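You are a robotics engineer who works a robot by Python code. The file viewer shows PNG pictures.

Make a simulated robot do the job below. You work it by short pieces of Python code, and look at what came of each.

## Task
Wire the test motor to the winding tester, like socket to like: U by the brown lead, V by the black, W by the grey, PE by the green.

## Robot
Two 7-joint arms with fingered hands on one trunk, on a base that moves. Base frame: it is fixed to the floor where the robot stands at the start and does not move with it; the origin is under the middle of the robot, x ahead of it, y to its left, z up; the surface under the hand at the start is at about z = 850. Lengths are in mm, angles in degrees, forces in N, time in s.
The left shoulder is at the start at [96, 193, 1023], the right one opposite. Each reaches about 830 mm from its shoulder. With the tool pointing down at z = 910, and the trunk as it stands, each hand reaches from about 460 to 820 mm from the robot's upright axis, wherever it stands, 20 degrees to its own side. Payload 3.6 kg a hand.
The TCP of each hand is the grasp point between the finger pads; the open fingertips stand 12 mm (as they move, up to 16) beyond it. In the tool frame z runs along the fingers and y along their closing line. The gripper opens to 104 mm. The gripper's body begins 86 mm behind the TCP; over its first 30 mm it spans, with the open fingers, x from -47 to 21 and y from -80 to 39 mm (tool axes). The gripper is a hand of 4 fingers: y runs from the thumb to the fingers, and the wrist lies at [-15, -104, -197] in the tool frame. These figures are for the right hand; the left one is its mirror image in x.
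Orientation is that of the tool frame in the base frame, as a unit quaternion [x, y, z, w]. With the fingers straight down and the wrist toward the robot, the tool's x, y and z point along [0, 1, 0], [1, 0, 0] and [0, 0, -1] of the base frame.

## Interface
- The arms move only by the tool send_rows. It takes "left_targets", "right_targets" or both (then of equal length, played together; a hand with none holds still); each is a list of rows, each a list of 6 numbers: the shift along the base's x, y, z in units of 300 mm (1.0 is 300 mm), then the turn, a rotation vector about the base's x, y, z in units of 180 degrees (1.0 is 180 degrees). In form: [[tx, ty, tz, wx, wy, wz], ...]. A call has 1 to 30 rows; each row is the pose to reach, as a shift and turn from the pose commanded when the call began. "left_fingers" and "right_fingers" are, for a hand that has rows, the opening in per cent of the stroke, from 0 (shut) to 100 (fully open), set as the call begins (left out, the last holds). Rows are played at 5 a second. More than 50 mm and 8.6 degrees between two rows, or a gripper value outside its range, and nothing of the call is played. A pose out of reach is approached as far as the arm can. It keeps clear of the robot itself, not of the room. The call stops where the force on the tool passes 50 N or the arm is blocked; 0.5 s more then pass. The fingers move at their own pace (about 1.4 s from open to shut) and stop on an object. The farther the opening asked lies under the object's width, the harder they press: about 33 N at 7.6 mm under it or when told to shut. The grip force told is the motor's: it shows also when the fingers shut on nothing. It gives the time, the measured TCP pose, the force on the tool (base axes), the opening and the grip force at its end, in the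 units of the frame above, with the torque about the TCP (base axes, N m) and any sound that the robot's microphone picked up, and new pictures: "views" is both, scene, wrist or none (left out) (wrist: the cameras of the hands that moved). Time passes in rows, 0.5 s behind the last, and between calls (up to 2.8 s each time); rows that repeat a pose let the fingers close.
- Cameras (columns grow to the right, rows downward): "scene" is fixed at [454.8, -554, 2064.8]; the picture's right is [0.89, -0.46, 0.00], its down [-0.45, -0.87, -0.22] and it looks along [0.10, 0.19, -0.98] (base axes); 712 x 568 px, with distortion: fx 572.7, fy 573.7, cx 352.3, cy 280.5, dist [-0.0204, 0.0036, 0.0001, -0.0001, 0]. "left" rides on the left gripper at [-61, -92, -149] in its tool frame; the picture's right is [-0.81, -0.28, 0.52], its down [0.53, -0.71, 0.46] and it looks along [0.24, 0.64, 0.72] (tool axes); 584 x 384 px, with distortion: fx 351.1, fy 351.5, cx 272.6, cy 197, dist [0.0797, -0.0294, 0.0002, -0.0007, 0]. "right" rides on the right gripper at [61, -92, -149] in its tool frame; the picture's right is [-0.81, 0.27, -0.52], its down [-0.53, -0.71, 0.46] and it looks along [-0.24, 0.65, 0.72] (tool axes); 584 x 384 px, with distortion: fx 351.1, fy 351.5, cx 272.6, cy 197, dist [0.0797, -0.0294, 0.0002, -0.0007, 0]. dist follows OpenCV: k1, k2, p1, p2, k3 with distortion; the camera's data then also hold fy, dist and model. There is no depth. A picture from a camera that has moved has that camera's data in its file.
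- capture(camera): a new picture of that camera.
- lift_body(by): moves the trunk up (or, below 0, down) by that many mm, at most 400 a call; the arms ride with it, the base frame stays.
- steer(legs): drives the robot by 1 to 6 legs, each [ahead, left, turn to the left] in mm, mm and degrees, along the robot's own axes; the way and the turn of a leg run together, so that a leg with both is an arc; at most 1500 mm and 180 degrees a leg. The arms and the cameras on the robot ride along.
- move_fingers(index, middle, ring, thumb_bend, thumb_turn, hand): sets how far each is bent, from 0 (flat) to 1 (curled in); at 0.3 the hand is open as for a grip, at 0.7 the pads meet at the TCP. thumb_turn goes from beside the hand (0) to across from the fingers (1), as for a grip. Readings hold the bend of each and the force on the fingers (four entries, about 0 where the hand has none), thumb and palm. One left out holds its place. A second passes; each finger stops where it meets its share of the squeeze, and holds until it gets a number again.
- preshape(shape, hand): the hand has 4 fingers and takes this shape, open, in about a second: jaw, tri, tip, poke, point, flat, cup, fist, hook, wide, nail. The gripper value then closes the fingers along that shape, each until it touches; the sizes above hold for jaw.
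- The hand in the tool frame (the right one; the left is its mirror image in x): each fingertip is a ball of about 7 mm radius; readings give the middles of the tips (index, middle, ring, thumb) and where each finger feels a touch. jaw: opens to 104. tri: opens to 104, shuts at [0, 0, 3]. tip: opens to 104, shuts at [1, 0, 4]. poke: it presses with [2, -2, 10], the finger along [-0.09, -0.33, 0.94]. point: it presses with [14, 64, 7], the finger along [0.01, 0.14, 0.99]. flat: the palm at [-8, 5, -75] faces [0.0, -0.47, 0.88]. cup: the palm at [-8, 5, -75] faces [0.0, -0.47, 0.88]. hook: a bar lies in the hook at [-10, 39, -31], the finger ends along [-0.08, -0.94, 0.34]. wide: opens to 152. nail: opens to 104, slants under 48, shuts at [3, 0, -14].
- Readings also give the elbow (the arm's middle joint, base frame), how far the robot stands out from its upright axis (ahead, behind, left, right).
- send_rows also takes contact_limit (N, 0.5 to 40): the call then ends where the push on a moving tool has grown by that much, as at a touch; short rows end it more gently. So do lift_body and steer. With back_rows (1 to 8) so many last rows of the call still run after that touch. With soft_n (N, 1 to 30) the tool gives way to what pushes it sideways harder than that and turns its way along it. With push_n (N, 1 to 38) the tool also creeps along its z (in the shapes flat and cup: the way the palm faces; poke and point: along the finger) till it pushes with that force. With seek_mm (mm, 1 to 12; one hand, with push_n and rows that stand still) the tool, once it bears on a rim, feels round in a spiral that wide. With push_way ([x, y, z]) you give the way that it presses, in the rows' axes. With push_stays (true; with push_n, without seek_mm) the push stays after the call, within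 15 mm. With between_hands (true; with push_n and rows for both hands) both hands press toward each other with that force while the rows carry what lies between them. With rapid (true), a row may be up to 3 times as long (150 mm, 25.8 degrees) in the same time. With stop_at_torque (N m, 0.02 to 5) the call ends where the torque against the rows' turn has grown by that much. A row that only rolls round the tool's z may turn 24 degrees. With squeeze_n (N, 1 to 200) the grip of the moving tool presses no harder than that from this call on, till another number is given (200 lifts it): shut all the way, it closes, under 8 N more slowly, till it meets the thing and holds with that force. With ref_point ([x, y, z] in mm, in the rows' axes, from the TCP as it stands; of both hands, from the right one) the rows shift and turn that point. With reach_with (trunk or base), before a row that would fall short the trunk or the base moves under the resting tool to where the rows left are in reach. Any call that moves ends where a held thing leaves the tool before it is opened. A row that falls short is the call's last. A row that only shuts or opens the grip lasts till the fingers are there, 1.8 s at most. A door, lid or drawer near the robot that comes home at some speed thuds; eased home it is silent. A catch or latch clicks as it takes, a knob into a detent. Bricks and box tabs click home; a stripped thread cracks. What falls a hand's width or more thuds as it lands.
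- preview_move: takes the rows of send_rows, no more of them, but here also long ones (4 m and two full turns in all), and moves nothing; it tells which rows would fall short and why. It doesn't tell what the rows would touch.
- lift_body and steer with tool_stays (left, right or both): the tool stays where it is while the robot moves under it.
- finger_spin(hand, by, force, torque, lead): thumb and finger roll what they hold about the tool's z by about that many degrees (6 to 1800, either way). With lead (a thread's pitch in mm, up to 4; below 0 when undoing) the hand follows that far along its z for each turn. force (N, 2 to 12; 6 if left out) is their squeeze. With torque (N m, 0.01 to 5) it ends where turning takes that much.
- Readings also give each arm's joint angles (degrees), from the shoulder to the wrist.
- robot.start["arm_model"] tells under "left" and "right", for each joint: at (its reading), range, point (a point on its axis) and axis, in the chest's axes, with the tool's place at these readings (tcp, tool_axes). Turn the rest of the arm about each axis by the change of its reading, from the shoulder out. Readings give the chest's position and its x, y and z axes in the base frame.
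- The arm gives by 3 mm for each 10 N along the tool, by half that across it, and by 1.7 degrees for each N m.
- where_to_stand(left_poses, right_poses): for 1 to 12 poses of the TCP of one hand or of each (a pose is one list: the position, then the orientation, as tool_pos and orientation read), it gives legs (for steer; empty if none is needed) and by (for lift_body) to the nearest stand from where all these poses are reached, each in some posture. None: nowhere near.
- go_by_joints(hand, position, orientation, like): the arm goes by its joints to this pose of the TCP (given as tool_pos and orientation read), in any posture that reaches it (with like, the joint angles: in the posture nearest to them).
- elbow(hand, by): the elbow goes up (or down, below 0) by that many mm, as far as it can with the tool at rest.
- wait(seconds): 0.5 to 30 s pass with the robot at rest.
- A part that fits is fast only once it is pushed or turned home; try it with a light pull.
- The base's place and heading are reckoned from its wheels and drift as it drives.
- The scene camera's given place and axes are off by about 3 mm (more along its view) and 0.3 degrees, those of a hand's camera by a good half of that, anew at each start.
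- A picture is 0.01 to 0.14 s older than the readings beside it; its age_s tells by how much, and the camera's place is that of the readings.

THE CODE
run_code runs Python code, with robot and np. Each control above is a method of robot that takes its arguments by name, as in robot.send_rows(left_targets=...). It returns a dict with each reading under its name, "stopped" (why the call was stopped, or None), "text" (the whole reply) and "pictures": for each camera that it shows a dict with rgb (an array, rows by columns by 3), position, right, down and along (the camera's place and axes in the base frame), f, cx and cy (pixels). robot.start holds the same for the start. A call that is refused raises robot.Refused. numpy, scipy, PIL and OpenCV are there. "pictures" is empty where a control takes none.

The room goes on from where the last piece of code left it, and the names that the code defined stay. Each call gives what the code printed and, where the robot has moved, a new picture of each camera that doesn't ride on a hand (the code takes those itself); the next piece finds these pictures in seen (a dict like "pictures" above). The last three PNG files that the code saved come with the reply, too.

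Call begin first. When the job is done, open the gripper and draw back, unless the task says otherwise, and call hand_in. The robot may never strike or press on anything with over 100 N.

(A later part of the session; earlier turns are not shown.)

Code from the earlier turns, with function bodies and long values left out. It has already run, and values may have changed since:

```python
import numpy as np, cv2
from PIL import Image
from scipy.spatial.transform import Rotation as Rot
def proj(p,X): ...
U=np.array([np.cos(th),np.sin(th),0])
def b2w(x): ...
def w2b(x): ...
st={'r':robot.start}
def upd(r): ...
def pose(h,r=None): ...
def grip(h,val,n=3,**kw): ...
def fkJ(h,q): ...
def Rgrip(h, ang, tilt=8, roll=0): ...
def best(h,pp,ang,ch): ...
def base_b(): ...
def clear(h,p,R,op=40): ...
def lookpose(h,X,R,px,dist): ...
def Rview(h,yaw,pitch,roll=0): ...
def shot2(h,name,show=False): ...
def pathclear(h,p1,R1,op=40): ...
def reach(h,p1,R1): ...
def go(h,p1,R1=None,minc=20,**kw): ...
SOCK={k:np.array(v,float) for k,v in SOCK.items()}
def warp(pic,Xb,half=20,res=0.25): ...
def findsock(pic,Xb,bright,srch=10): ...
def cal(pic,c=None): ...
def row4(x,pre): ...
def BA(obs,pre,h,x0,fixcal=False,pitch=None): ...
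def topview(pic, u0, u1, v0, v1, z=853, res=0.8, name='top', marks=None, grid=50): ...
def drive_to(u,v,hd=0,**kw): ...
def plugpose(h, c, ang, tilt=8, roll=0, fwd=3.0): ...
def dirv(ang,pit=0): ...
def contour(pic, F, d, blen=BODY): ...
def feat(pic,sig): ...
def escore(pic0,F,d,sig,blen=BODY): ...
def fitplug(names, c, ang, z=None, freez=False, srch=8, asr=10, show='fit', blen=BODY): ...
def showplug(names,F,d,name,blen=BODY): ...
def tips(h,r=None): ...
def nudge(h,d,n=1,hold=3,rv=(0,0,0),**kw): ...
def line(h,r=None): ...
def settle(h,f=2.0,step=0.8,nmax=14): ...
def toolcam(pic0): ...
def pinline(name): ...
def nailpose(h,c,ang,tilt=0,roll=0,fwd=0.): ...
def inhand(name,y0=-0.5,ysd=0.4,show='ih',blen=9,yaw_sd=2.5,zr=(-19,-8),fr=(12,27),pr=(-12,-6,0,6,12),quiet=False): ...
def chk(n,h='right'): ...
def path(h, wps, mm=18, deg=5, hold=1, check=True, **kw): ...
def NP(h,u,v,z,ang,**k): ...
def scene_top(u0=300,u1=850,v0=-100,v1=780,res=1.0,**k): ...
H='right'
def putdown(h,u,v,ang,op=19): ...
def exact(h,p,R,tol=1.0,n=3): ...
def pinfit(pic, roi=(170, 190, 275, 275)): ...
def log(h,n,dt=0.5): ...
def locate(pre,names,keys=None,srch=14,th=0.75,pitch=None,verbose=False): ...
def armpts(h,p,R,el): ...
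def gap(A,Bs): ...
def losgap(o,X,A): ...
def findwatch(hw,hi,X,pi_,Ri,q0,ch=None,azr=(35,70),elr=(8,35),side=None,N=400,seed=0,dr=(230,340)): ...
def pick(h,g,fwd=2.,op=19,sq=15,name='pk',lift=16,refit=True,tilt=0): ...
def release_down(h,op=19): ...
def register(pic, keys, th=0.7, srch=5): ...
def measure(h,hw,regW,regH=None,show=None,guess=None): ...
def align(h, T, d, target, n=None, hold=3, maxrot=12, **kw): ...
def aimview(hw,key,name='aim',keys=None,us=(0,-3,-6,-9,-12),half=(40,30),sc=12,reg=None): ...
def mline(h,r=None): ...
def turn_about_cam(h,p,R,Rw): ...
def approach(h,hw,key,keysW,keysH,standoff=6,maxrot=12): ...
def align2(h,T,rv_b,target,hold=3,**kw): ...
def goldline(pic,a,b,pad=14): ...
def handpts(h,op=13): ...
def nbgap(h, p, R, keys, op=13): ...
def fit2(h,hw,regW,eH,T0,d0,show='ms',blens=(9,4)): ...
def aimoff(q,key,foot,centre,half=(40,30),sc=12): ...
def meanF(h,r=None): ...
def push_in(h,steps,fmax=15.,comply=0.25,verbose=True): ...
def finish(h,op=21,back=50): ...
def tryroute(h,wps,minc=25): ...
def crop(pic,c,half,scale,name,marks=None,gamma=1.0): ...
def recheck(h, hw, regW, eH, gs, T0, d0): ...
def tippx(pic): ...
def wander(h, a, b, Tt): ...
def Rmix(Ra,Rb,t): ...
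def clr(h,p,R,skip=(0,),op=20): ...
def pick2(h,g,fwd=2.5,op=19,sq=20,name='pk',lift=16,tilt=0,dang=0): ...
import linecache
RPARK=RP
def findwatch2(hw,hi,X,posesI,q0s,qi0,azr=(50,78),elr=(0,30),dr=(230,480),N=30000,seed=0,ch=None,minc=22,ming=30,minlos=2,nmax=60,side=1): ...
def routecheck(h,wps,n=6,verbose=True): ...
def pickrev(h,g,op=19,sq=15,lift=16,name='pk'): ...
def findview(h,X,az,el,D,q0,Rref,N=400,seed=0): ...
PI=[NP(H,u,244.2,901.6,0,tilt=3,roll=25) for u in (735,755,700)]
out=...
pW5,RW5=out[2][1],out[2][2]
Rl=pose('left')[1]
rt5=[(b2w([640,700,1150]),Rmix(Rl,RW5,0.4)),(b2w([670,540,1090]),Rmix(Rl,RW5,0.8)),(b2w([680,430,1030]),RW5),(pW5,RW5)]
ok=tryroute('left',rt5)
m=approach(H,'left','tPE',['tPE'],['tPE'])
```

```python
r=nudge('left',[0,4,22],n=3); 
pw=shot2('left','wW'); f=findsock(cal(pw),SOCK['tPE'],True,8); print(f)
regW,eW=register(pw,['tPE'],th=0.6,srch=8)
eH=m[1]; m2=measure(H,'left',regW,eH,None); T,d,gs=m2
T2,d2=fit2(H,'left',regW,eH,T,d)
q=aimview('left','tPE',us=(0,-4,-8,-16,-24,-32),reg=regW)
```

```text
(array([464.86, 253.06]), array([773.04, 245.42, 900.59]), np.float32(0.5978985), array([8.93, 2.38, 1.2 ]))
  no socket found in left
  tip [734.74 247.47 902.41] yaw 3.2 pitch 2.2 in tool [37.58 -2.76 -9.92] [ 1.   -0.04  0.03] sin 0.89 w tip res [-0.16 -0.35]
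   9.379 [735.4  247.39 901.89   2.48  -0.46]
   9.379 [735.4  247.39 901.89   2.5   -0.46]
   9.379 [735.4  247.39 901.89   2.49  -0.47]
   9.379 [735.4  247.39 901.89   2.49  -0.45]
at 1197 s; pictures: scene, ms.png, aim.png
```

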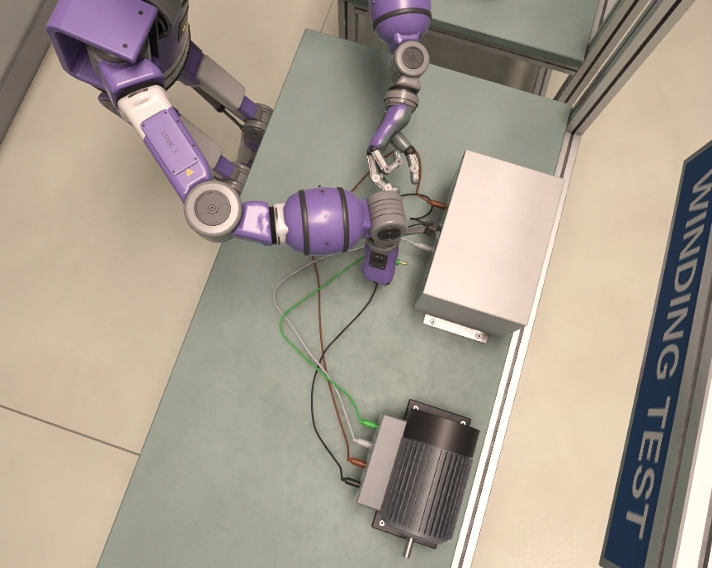

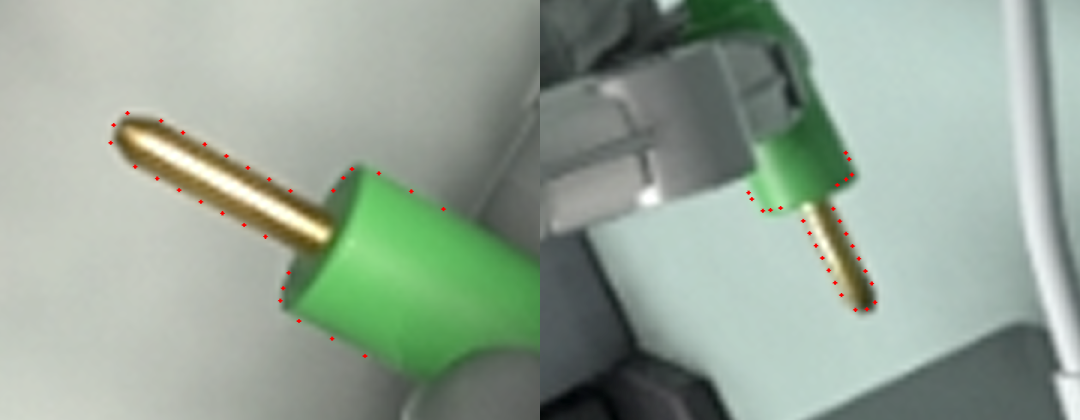

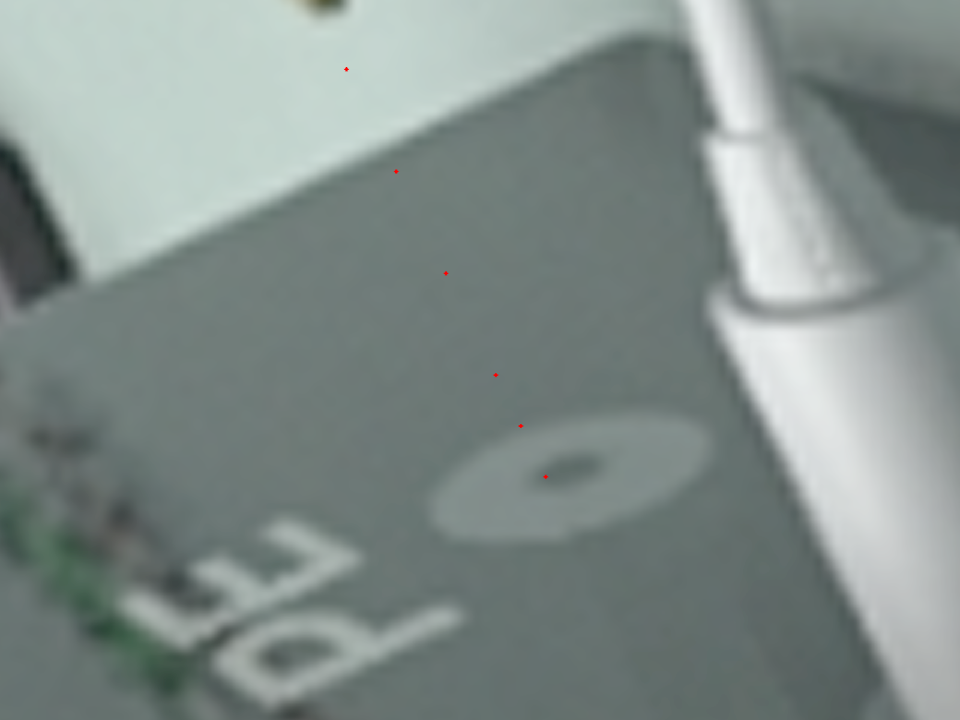

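```python
regW,eW=register(pw,['tPE'],th=0.5,srch=5)
T2,d2=fit2(H,'left',regW,eH,T2,d2,show=None)
db=w2b(d2); yaw=np.degrees(np.arctan2(db[1],db[0])); pit=np.degrees(np.arcsin(db[2]))
r=align2(H,T2,[0,0,-yaw*0.7],SOCK['tPE']-[6,0,0],contact_limit=3); line(H); print(clr(H,*pose(H)),st['r']['right_joint angles'], 'out of reach' in r['text'])
q=aimview('left','tPE',us=(0,-2,-4,-6,-8),reg=regW,half=(30,22),sc=16)
T3,d3=fit2(H,'left',regW,eH,b2w(SOCK['tPE']-[6,0,0]),U)
```

```text
reg left [('tPE', 0.6)] [-0.79  0.15  0.34 -0.01 -0.08  0.02] 0.8
   9.133 [735.37 247.58 903.43   2.67   0.57]
   9.133 [735.37 247.58 903.43   2.68   0.58]
   9.133 [735.37 247.58 903.43   2.68   0.6 ]
   9.133 [735.38 247.58 903.4    2.67   0.44]
p [729.58 247.5  887.7 ] F [ 0.28  0.14 -1.  ] w 6.2 g 19.8 ff [18.7, 0.1, 0.1, 0.0, 17.9, 0.0] 
(22.1, (10, 1)) [98.9, 38.5, -79.9, 57.1, -112.7, 85.2, -68.7] False
   6.328 [766.65 242.83 901.41  -1.88  -1.97]
   6.328 [766.65 242.84 901.41  -1.84  -1.94]
   6.318 [766.65 242.48 901.24  -2.9   -2.43]
   6.191 [765.42 244.46 902.43   2.64   2.82]
at 1199 s; pictures: scene, aim.png, ms.png
```

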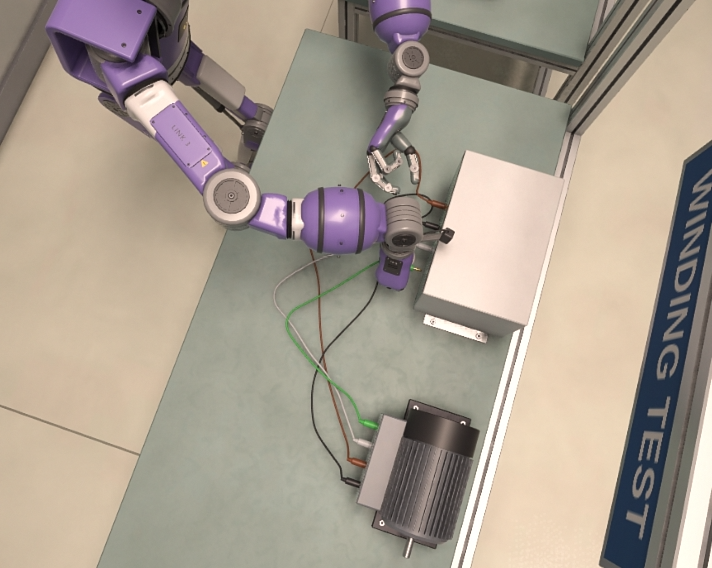

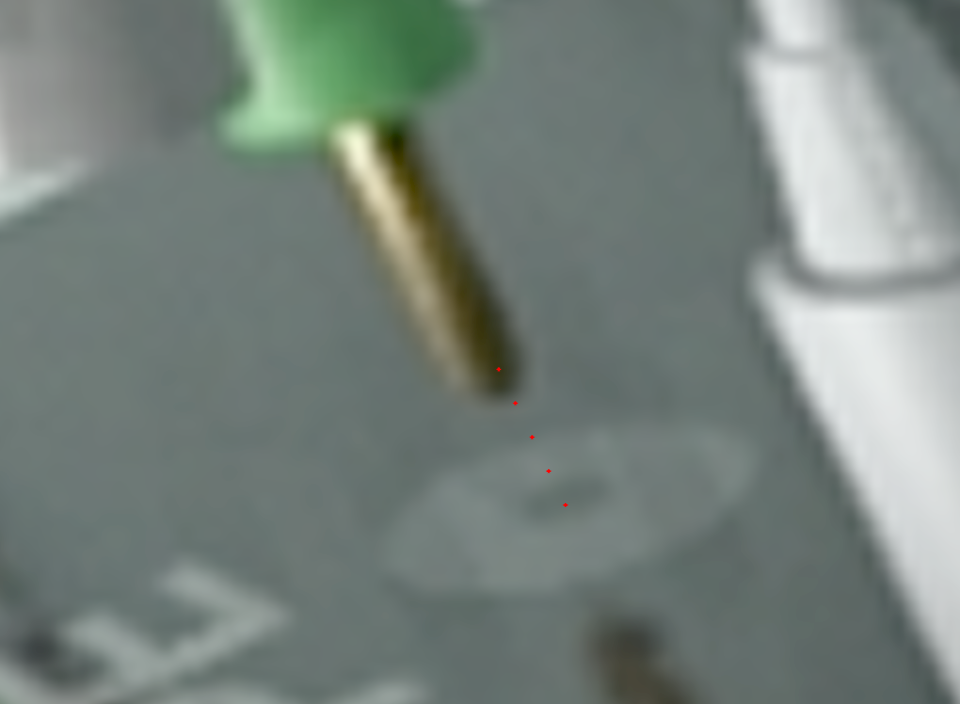

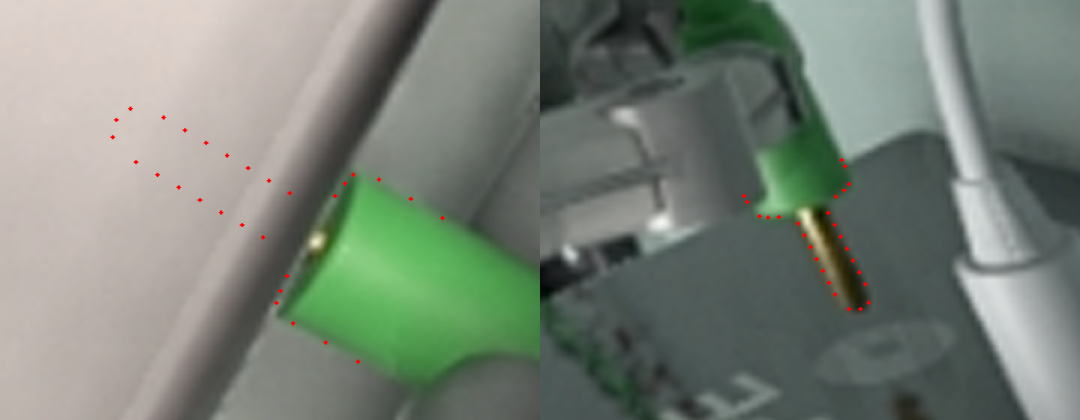

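```python
o=aimoff(q,'tPE',(553,504),(568,505),half=(30,22),sc=16); print(o)
r=nudge(H,[2,-o[1],-o[2]],n=1,contact_limit=3)
s=push_in(H,[[1.5,0,0]]*6,fmax=2.3)
q=aimview('left','tPE',us=(0,-2,-4,-6,-8),half=(30,22),sc=16,reg=q)
```

```text
[-0.   -0.82  0.36]
[1.5 0.  0. ] p [732.91 246.75 886.4 ] F [ 0.01 -0.39 -0.19] T [ 0.01 -0.04 -0.02] w 6.2 g 20.4 
[3. 0. 0.] p [735.39 246.98 888.  ] F [-0.18  0.22 -0.33] T [-0.01 -0.01 -0.01] w 6.2 g 19.8 
[4.5 0.  0. ] p [736.87 247.35 887.2 ] F [-0.06 -0.28 -0.13] T [ 0.02  0.01 -0.02] w 6.2 g 20.2 
[6. 0. 0.] p [738.   246.94 887.6 ] F [ 0.23 -0.21 -0.16] T [-0.02  0.01 -0.01] w 6.2 g 20.3 
[7.5 0.  0. ] p [739.9  248.44 887.4 ] F [-0.21 -0.33 -0.31] T [-0.03 -0.04  0.  ] w 6.2 g 19.9 
[9. 0. 0.] p [740.68 248.09 887.3 ] F [-0.81 -0.59 -0.23] T [ 0.03 -0.01 -0.05] w 6.2 g 20.0
at 1204 s; pictures: scene, aim.png
```

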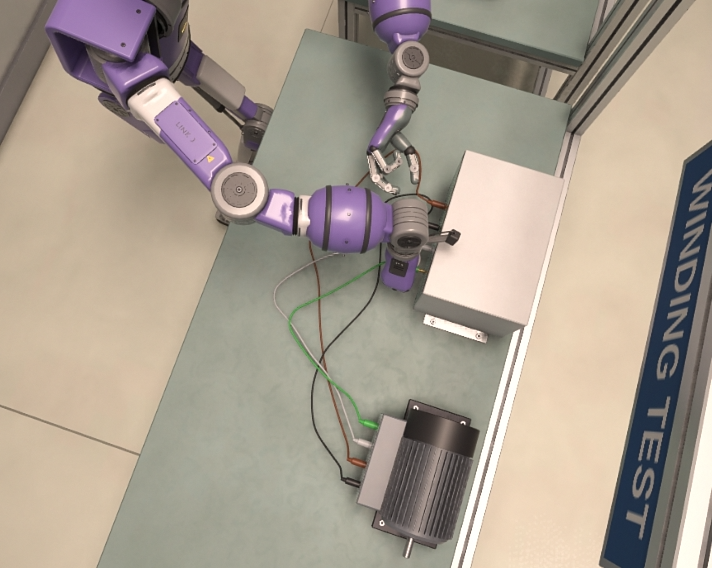

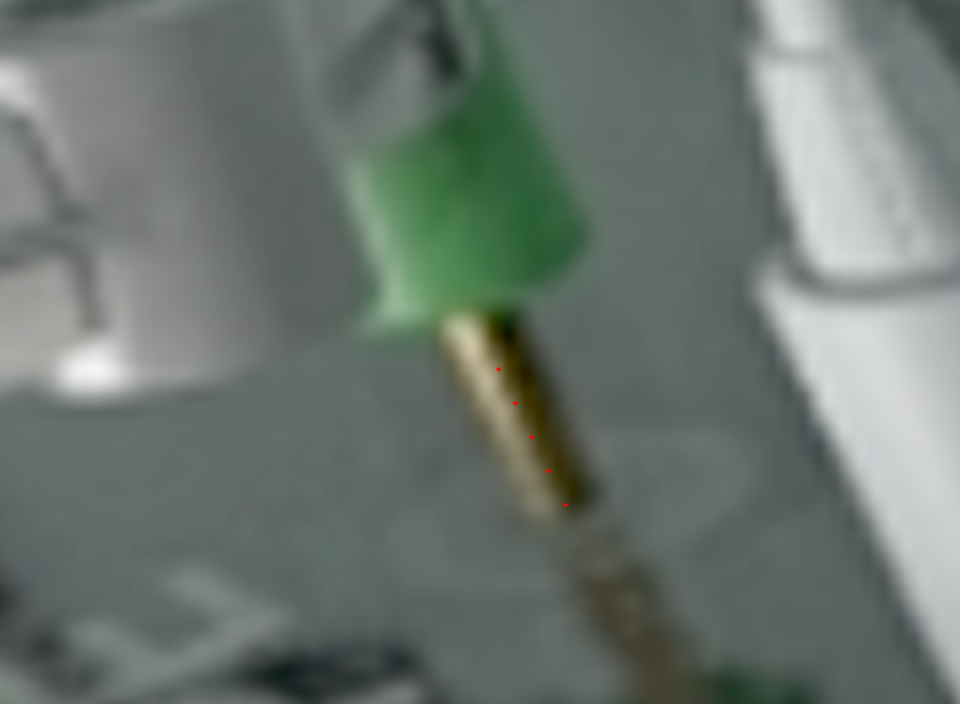

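```python
s=push_in(H,[[2,0,0]]*6+[[1.3,0,0]]*11,fmax=16); print(s); line(H); print(st['r'].get('right_touch'),st['r']['right_joint angles'])
q=aimview('left','tPE',us=(0,),half=(60,45),sc=8,reg=q)
```

```text
[2. 0. 0.] p [741.39 247.67 887.2 ] F [-2.76 -0.75 -0.38] T [ 0.01 -0.03 -0.04] w 6.2 g 19.7 
[4. 0. 0.] p [744.09 246.42 886.9 ] F [-4.1  -0.67 -0.14] T [ 0.02 -0.06 -0.05] w 6.2 g 19.7 
[6. 0. 0.] p [744.86 246.78 886.  ] F [-3.49 -0.73 -0.33] T [-0.01 -0.05 -0.03] w 6.3 g 19.9 
[8. 0. 0.] p [747.89 248.01 887.4 ] F [-2.84 -1.12 -0.37] T [ 0.01 -0.06 -0.02] w 6.3 g 19.6 
[10.   -0.28  0.  ] p [748.6  248.02 887.2 ] F [-6.48 -0.03  0.14] T [-0.01 -0.06 -0.02] w 6.4 g 20.0 
[12.   -0.28  0.  ] p [749.88 246.9  887.4 ] F [-10.08   0.32   1.23] T [-0.02 -0.11 -0.08] w 6.4 g 20.2 
[13.3  -0.28  0.31] p [750.45 246.2  887.4 ] F [-11.03   0.29   0.69] T [ 0.   -0.17 -0.12] w 6.4 g 19.8 
[14.6  -0.28  0.31] p [750.94 246.98 888.1 ] F [-13.38   0.32   1.5 ] T [-0.03 -0.18 -0.1 ] w 6.4 g 20.3 
[15.9  -0.28  0.68] p [752.57 247.21 887.2 ] F [-13.07  -0.04   0.43] T [-0.01 -0.12 -0.1 ] w 6.4 g 20.3 
[17.2  -0.28  0.68] p [755.12 246.66 887.3 ] F [-11.07   0.46   0.61] T [-0.01 -0.1  -0.05] w 6.2 g 20.0 snap
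True
p [755.12 246.66 887.3 ] F [-9.33  0.06  0.6 ] w 6.2 g 20.0 ff [18.0, 0.0, 0.0, 0.0, 18.0, 0.1] 
[[3.4, 4.9, -12.0], None, None, [1.8, -7.4, -13.6]] [100.5, 30.8, -80.0, 42.1, -112.6, 83.2, -75.4]
at 1211 s; pictures: scene, aim.png
```

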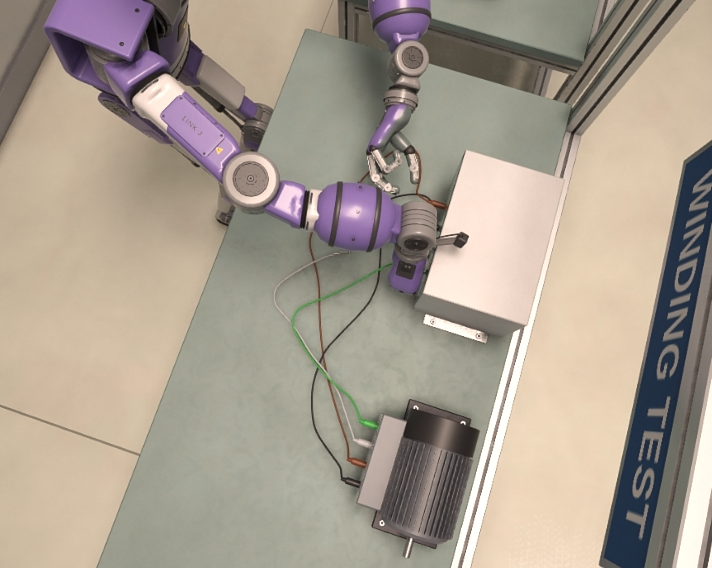

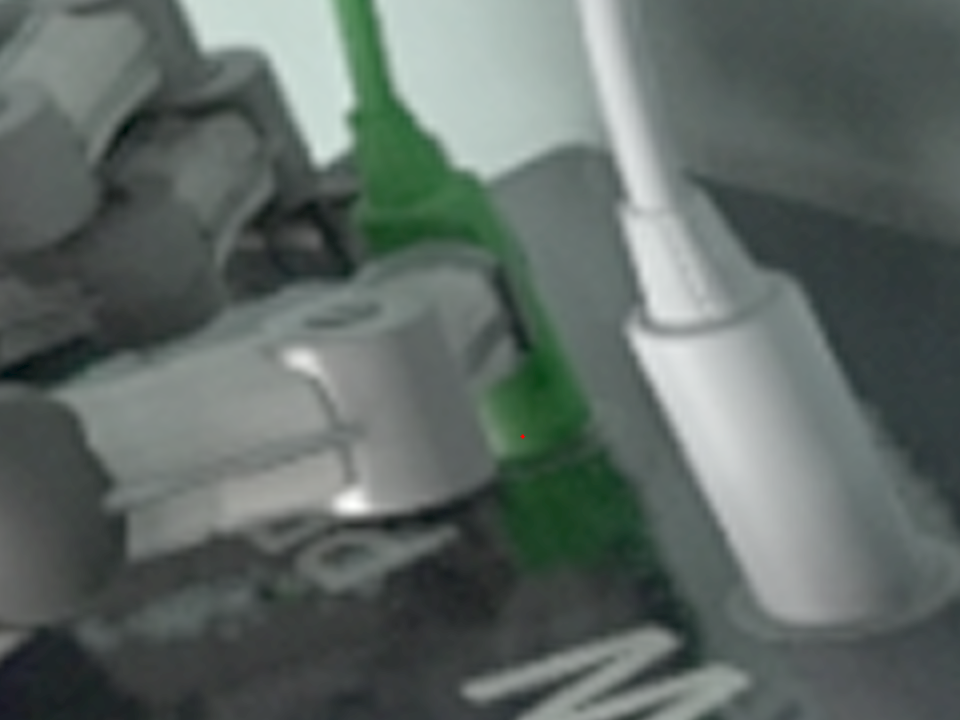

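```python
finish(H); print(w2b(pose(H)[0]))
pw=shot2('left','w1',True); ph=shot2(H,'h1',True)
```

```text
seated 755.0 [-12.67   0.8    0.82]
pull 752.9 [ 5.67  0.48 -0.31] None
again 754.1 [-9.51  1.38  1.24]
p [755.24 248.93 889.3 ] F [-0.    0.28  0.3 ] w 21.9 g 0.0 ff [0.1, 0.0, 0.1, 0.0, 0.1, 0.0] 
p [744.52 237.02 910.1 ] F [ 0.43 -0.42  0.1 ] w 21.9 g 0.2 ff [0.0, 0.0, 0.1, 0.0, 0.0, 0.0] 
[694.03 237.57 935.  ]
at 1224 s; pictures: scene, w1.png, h1.png
```

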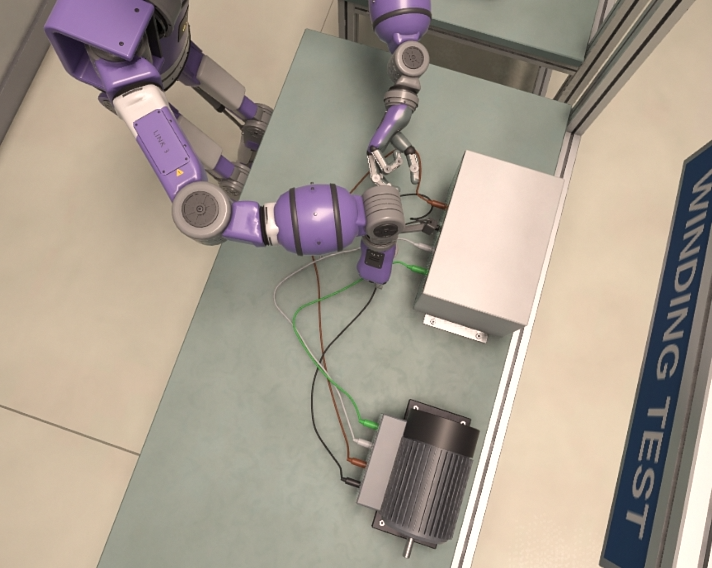

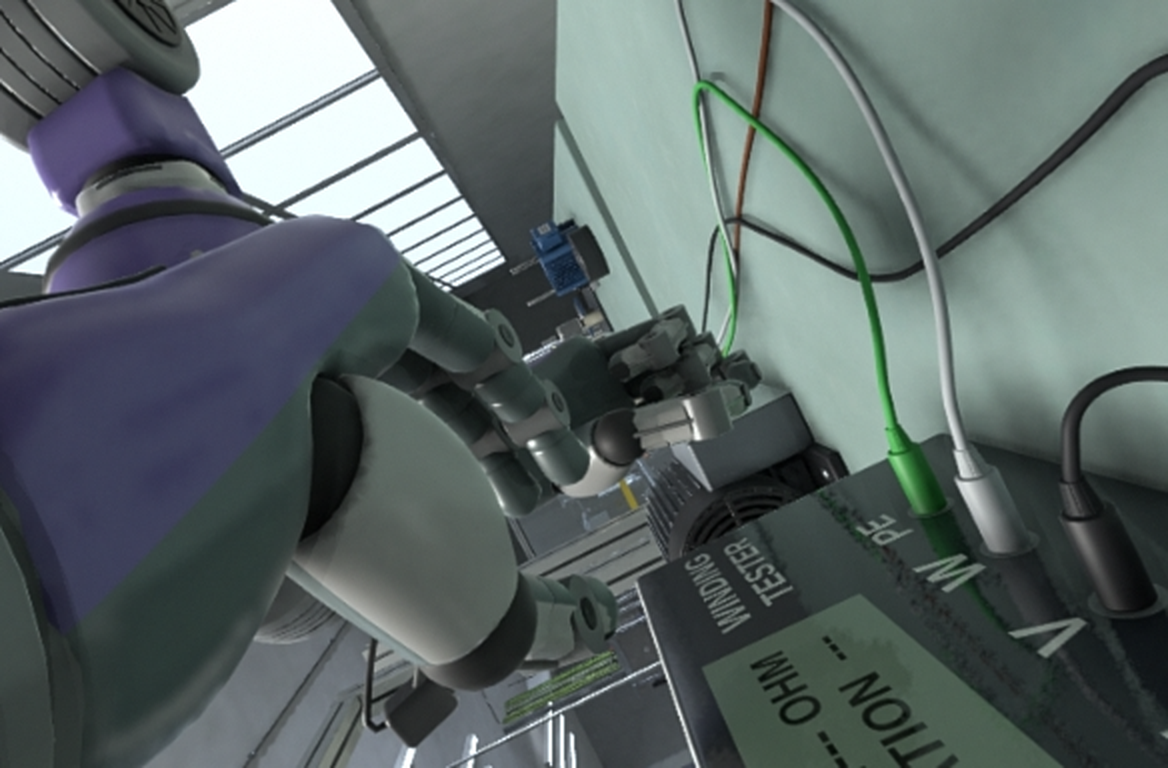

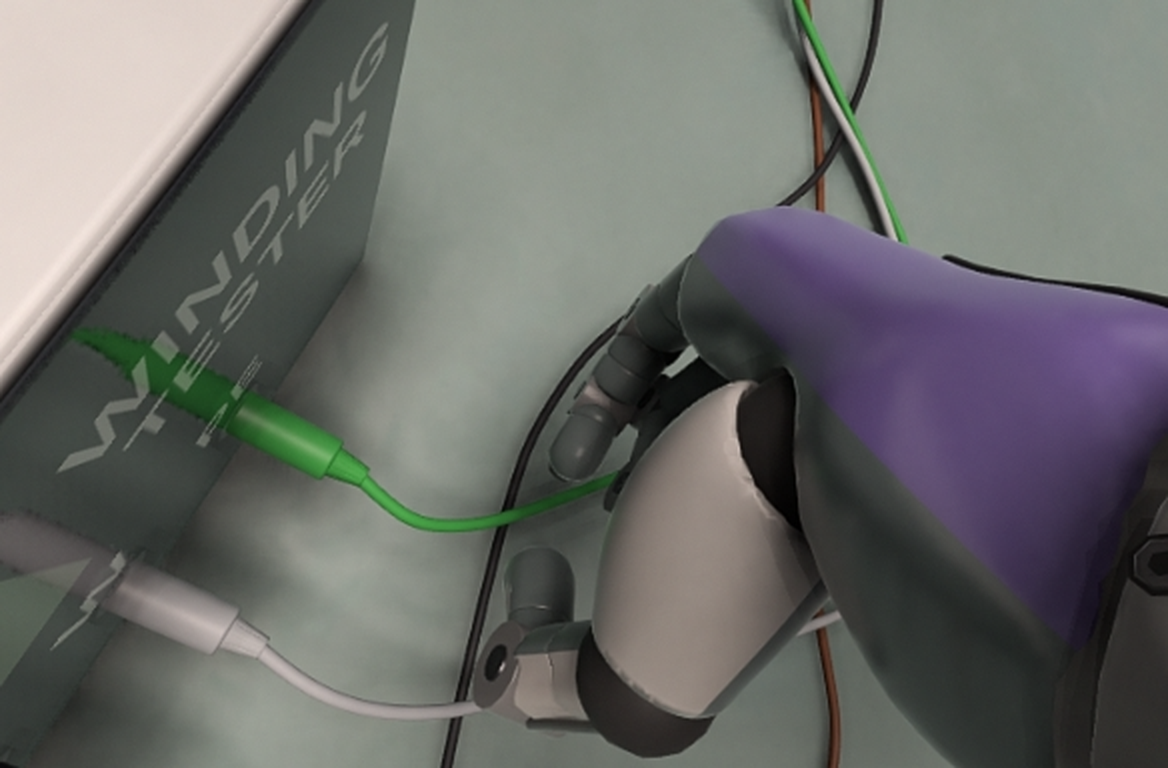

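```python
r=path(H,[NP(H,640,200,985,0,roll=20),NP(H,540,100,1010,0,roll=15)],hold=1)
vl=findview('left',b2w([773,325,925]),25,22,330,st['r']['left_joint angles'],pose('left')[1],N=600)
vr=findview(H,b2w([773,-140,905]),50,25,360,st['r']['right_joint angles'],pose(H)[1],N=600)
if vl: routecheck('left',[(vl[0][1],vl[0][2])])
if vr: routecheck(H,[(vr[0][1],vr[0][2])])
```

```text
25 22 330 441 [(35, array([ 634.,  332., 1050.]), array([103.,   6., -92., 100.,  12., -46.,  -4.]), np.float64(140.5))]
50 25 360 4 [(40, array([585., -22., 928.]), array([  89.,   87.,  -86.,   99., -151.,   61.,  -78.]), np.float64(77.3))]
[ 634.  332. 1050.] gap,clear,margin,-err [130.  79.  29.  -0.] [100.   6. -88. 100.  13. -47.  -9.]
[585. -22. 928.] gap,clear,margin,-err [203.  77.  13.  -0.] [  88.   87.  -84.   99. -151.   61.  -78.]
at 1227 s; pictures: scene
```

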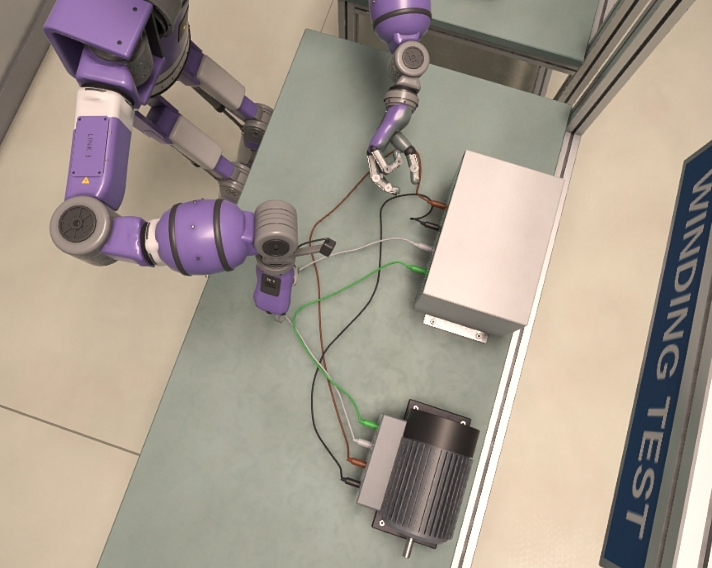

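```python
go(H,vr[0][1]+[0,0,15],vr[0][2]); go('left',vl[0][1],vl[0][2]); nudge('left',[0,0,0],hold=1)
pl=shot2('left','f1',True); pr=shot2(H,'f2',True)
crop(pr,proj(pr,b2w([760,-140,905]))[0],(75,55),6,'f3');
```

```text
at 1232 s; pictures: scene, f1.png, f2.png, f3.png
```

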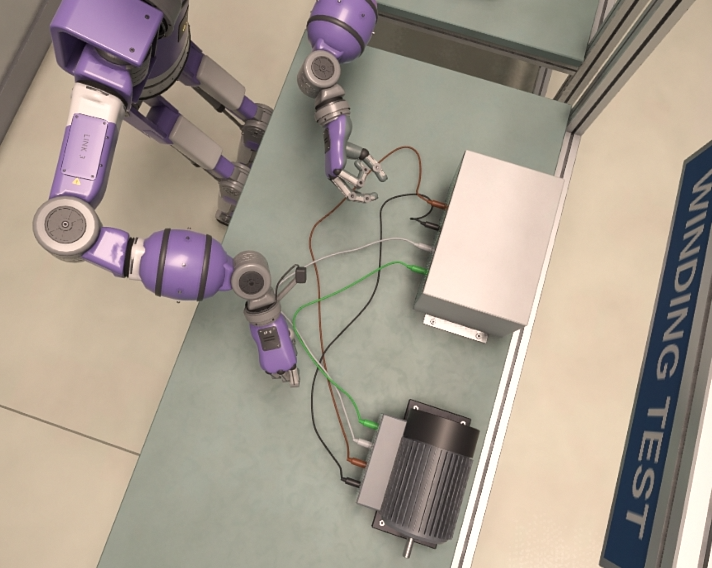

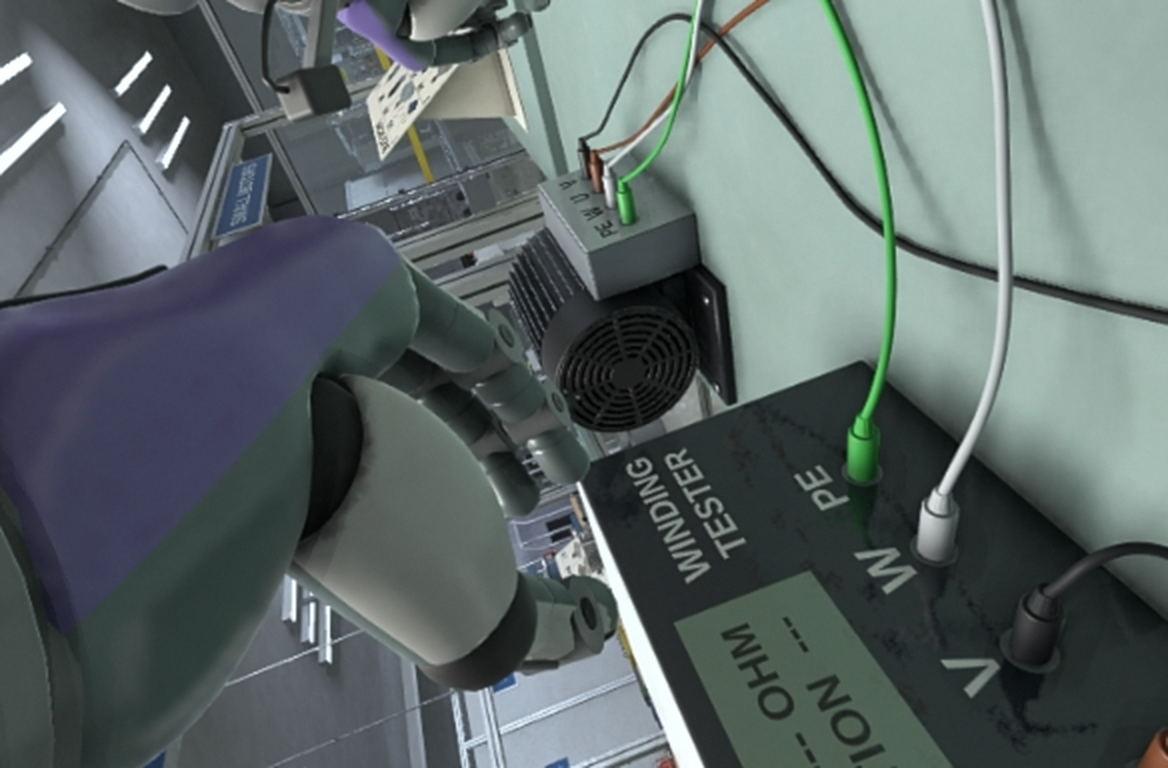

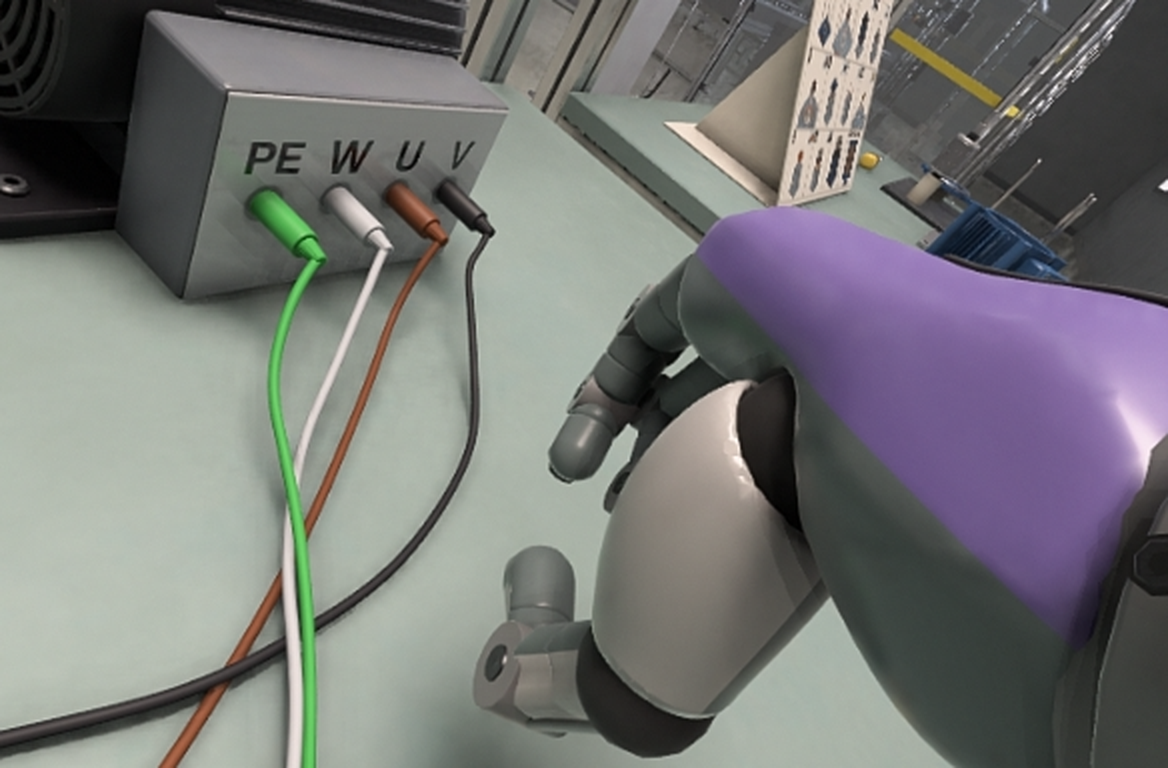

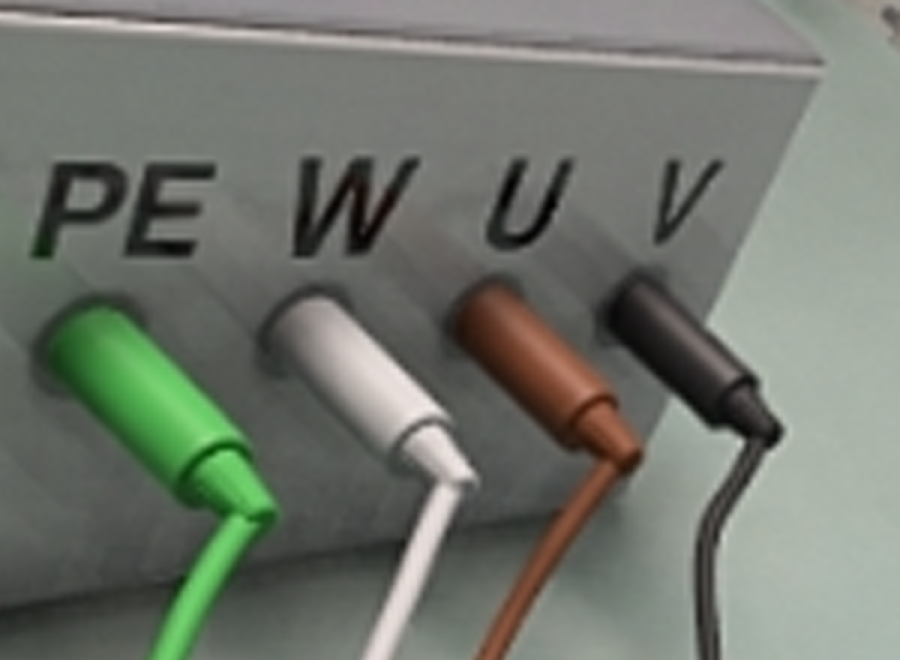

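```python
p,R=pose('left'); go('left',p+b2w([-10,150,-20]),R); nudge('left',[0,0,0],hold=1)
pl=shot2('left','f1'); Image.fromarray(pl['rgb']).resize((1168,768),Image.LANCZOS).rotate(-115,expand=True,resample=Image.BICUBIC).save('f1r.png')
```

```text
at 1235 s; pictures: scene, f1r.png
```

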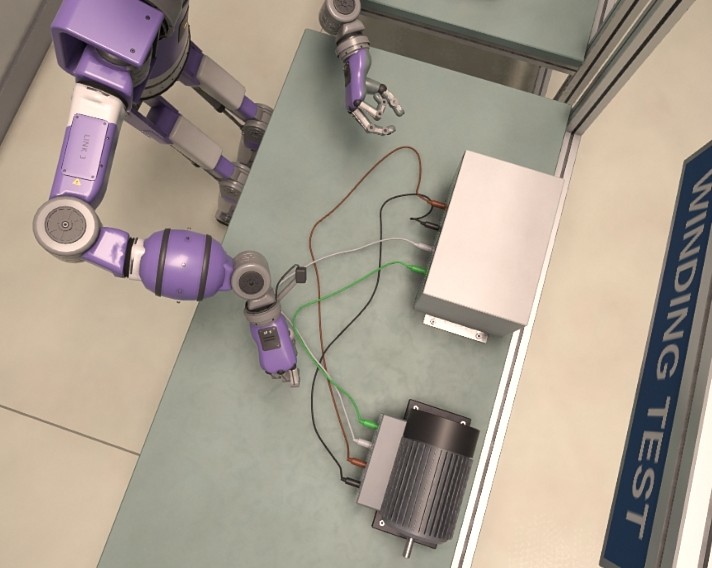

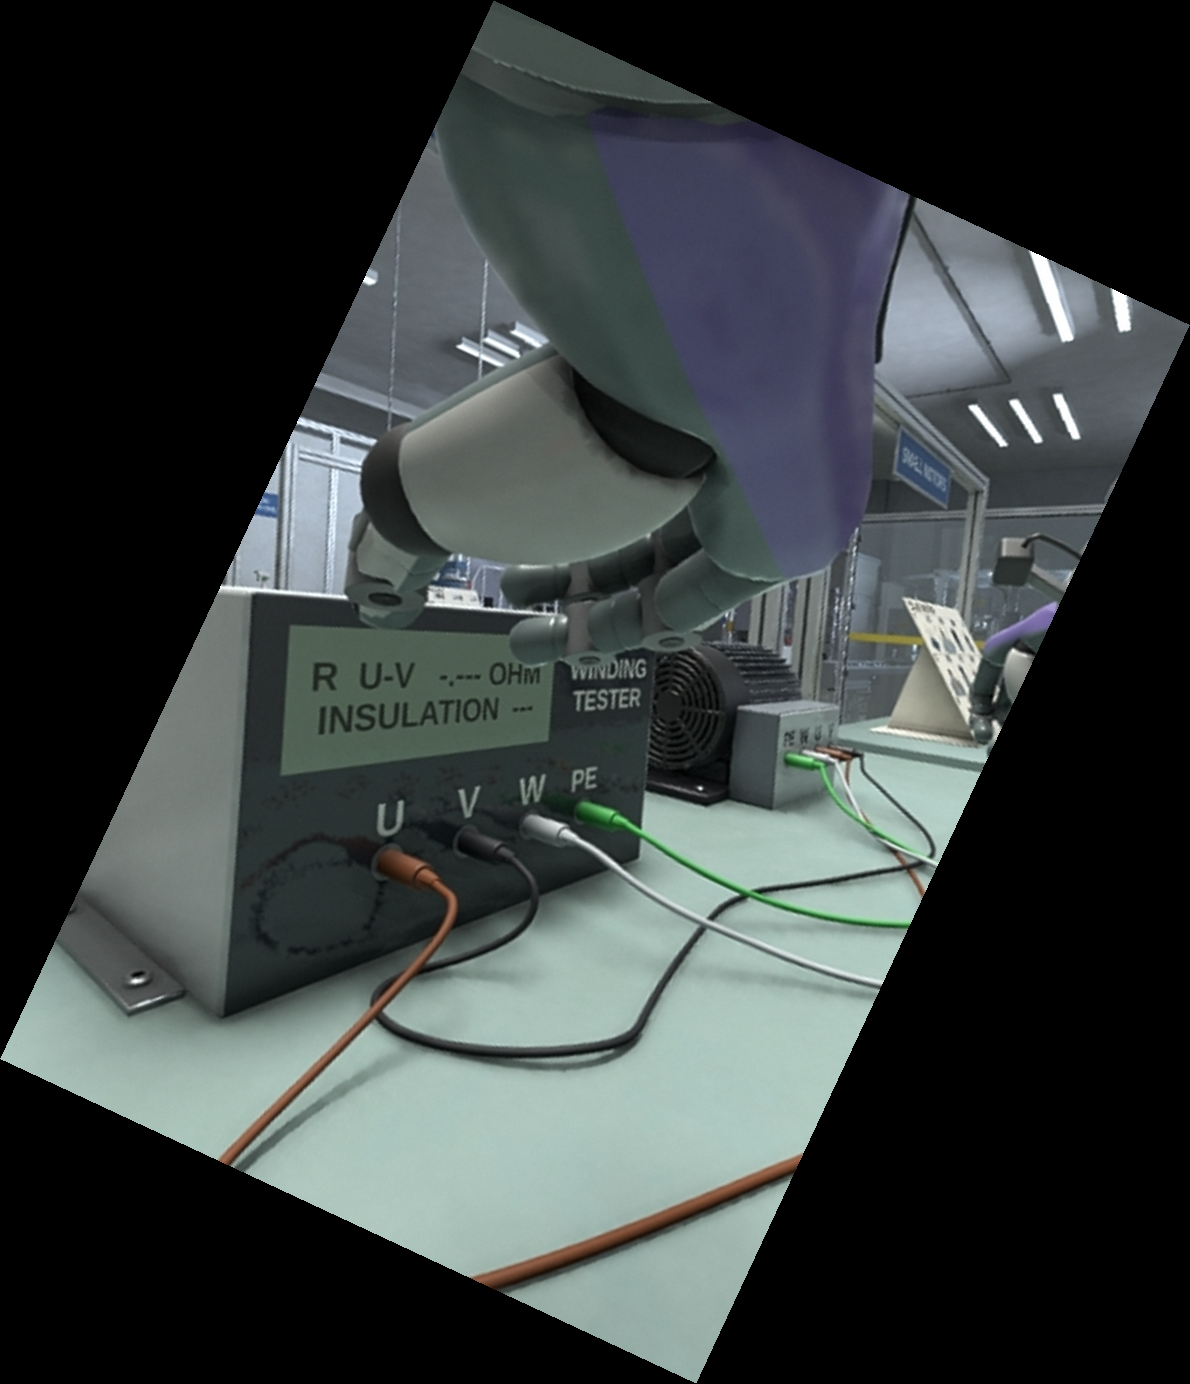

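```python
p,R=pose('left'); go('left',b2w([590,640,1160]),Rmix(R,RPARK,0.4))
p,R=pose(H); go(H,b2w([540,-30,1040]),R); go(H,b2w([470,-60,1130]),R)
r=grip(H,100,8); r=grip('left',100,8)
r=upd(robot.wait(seconds=5))
for h in ('left','right'): print(h,w2b(pose(h)[0]),r[h+'_width'],meanF(h),r.get(h+'_touch'),clear(h,*pose(h),op=104))
print(r.get('heard'))
scene_top(300,1000,-350,600)
```

```text
left [ 588.68  641.42 1159.1 ] 99.0 [ 0.   -0.01 -0.05] None (np.float64(241.2), (2, 1))
right [ 468.93  -60.12 1130.6 ] 96.1 [0.06 0.02 0.11] None (np.float64(271.4), (6, 0))
None
at 1259 s; pictures: scene, top.png
```

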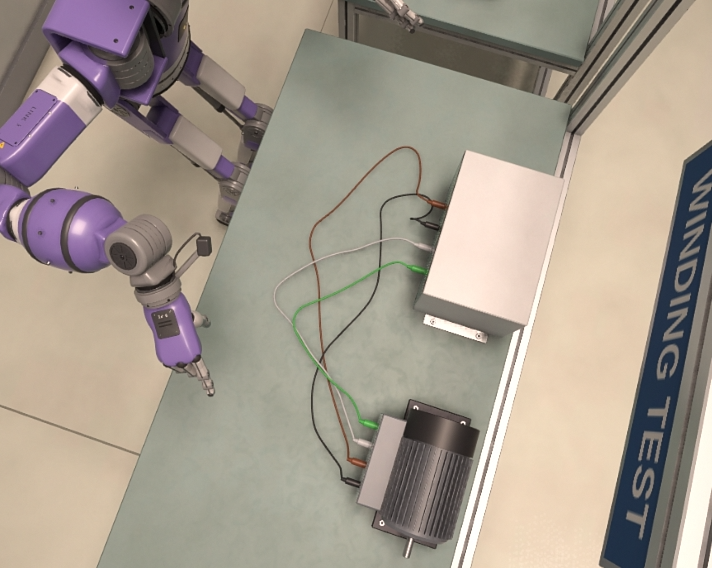

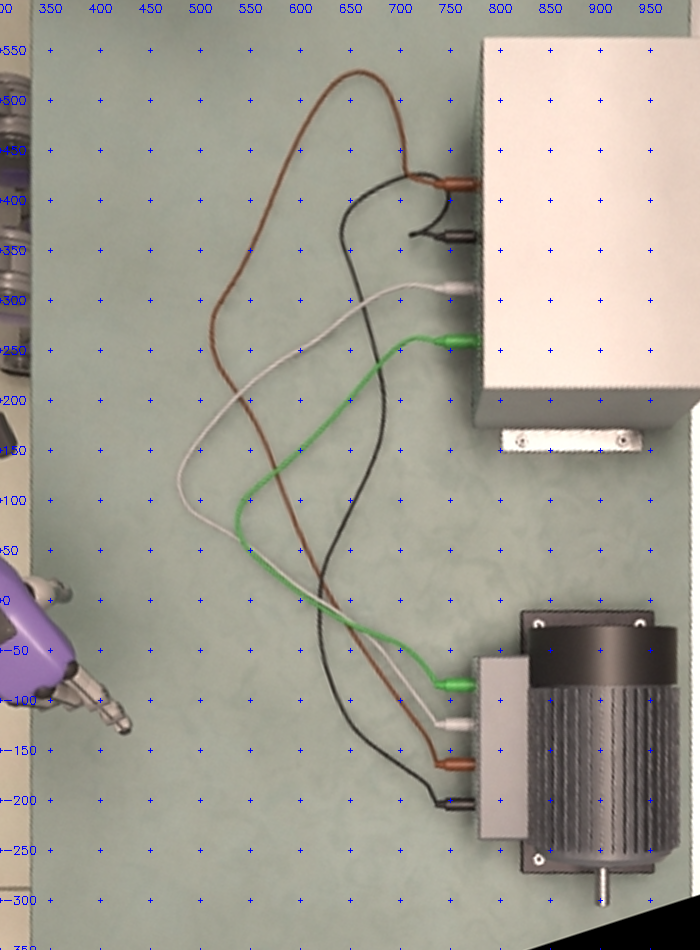

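Request:
hand_in()

```text
Handed in.
```

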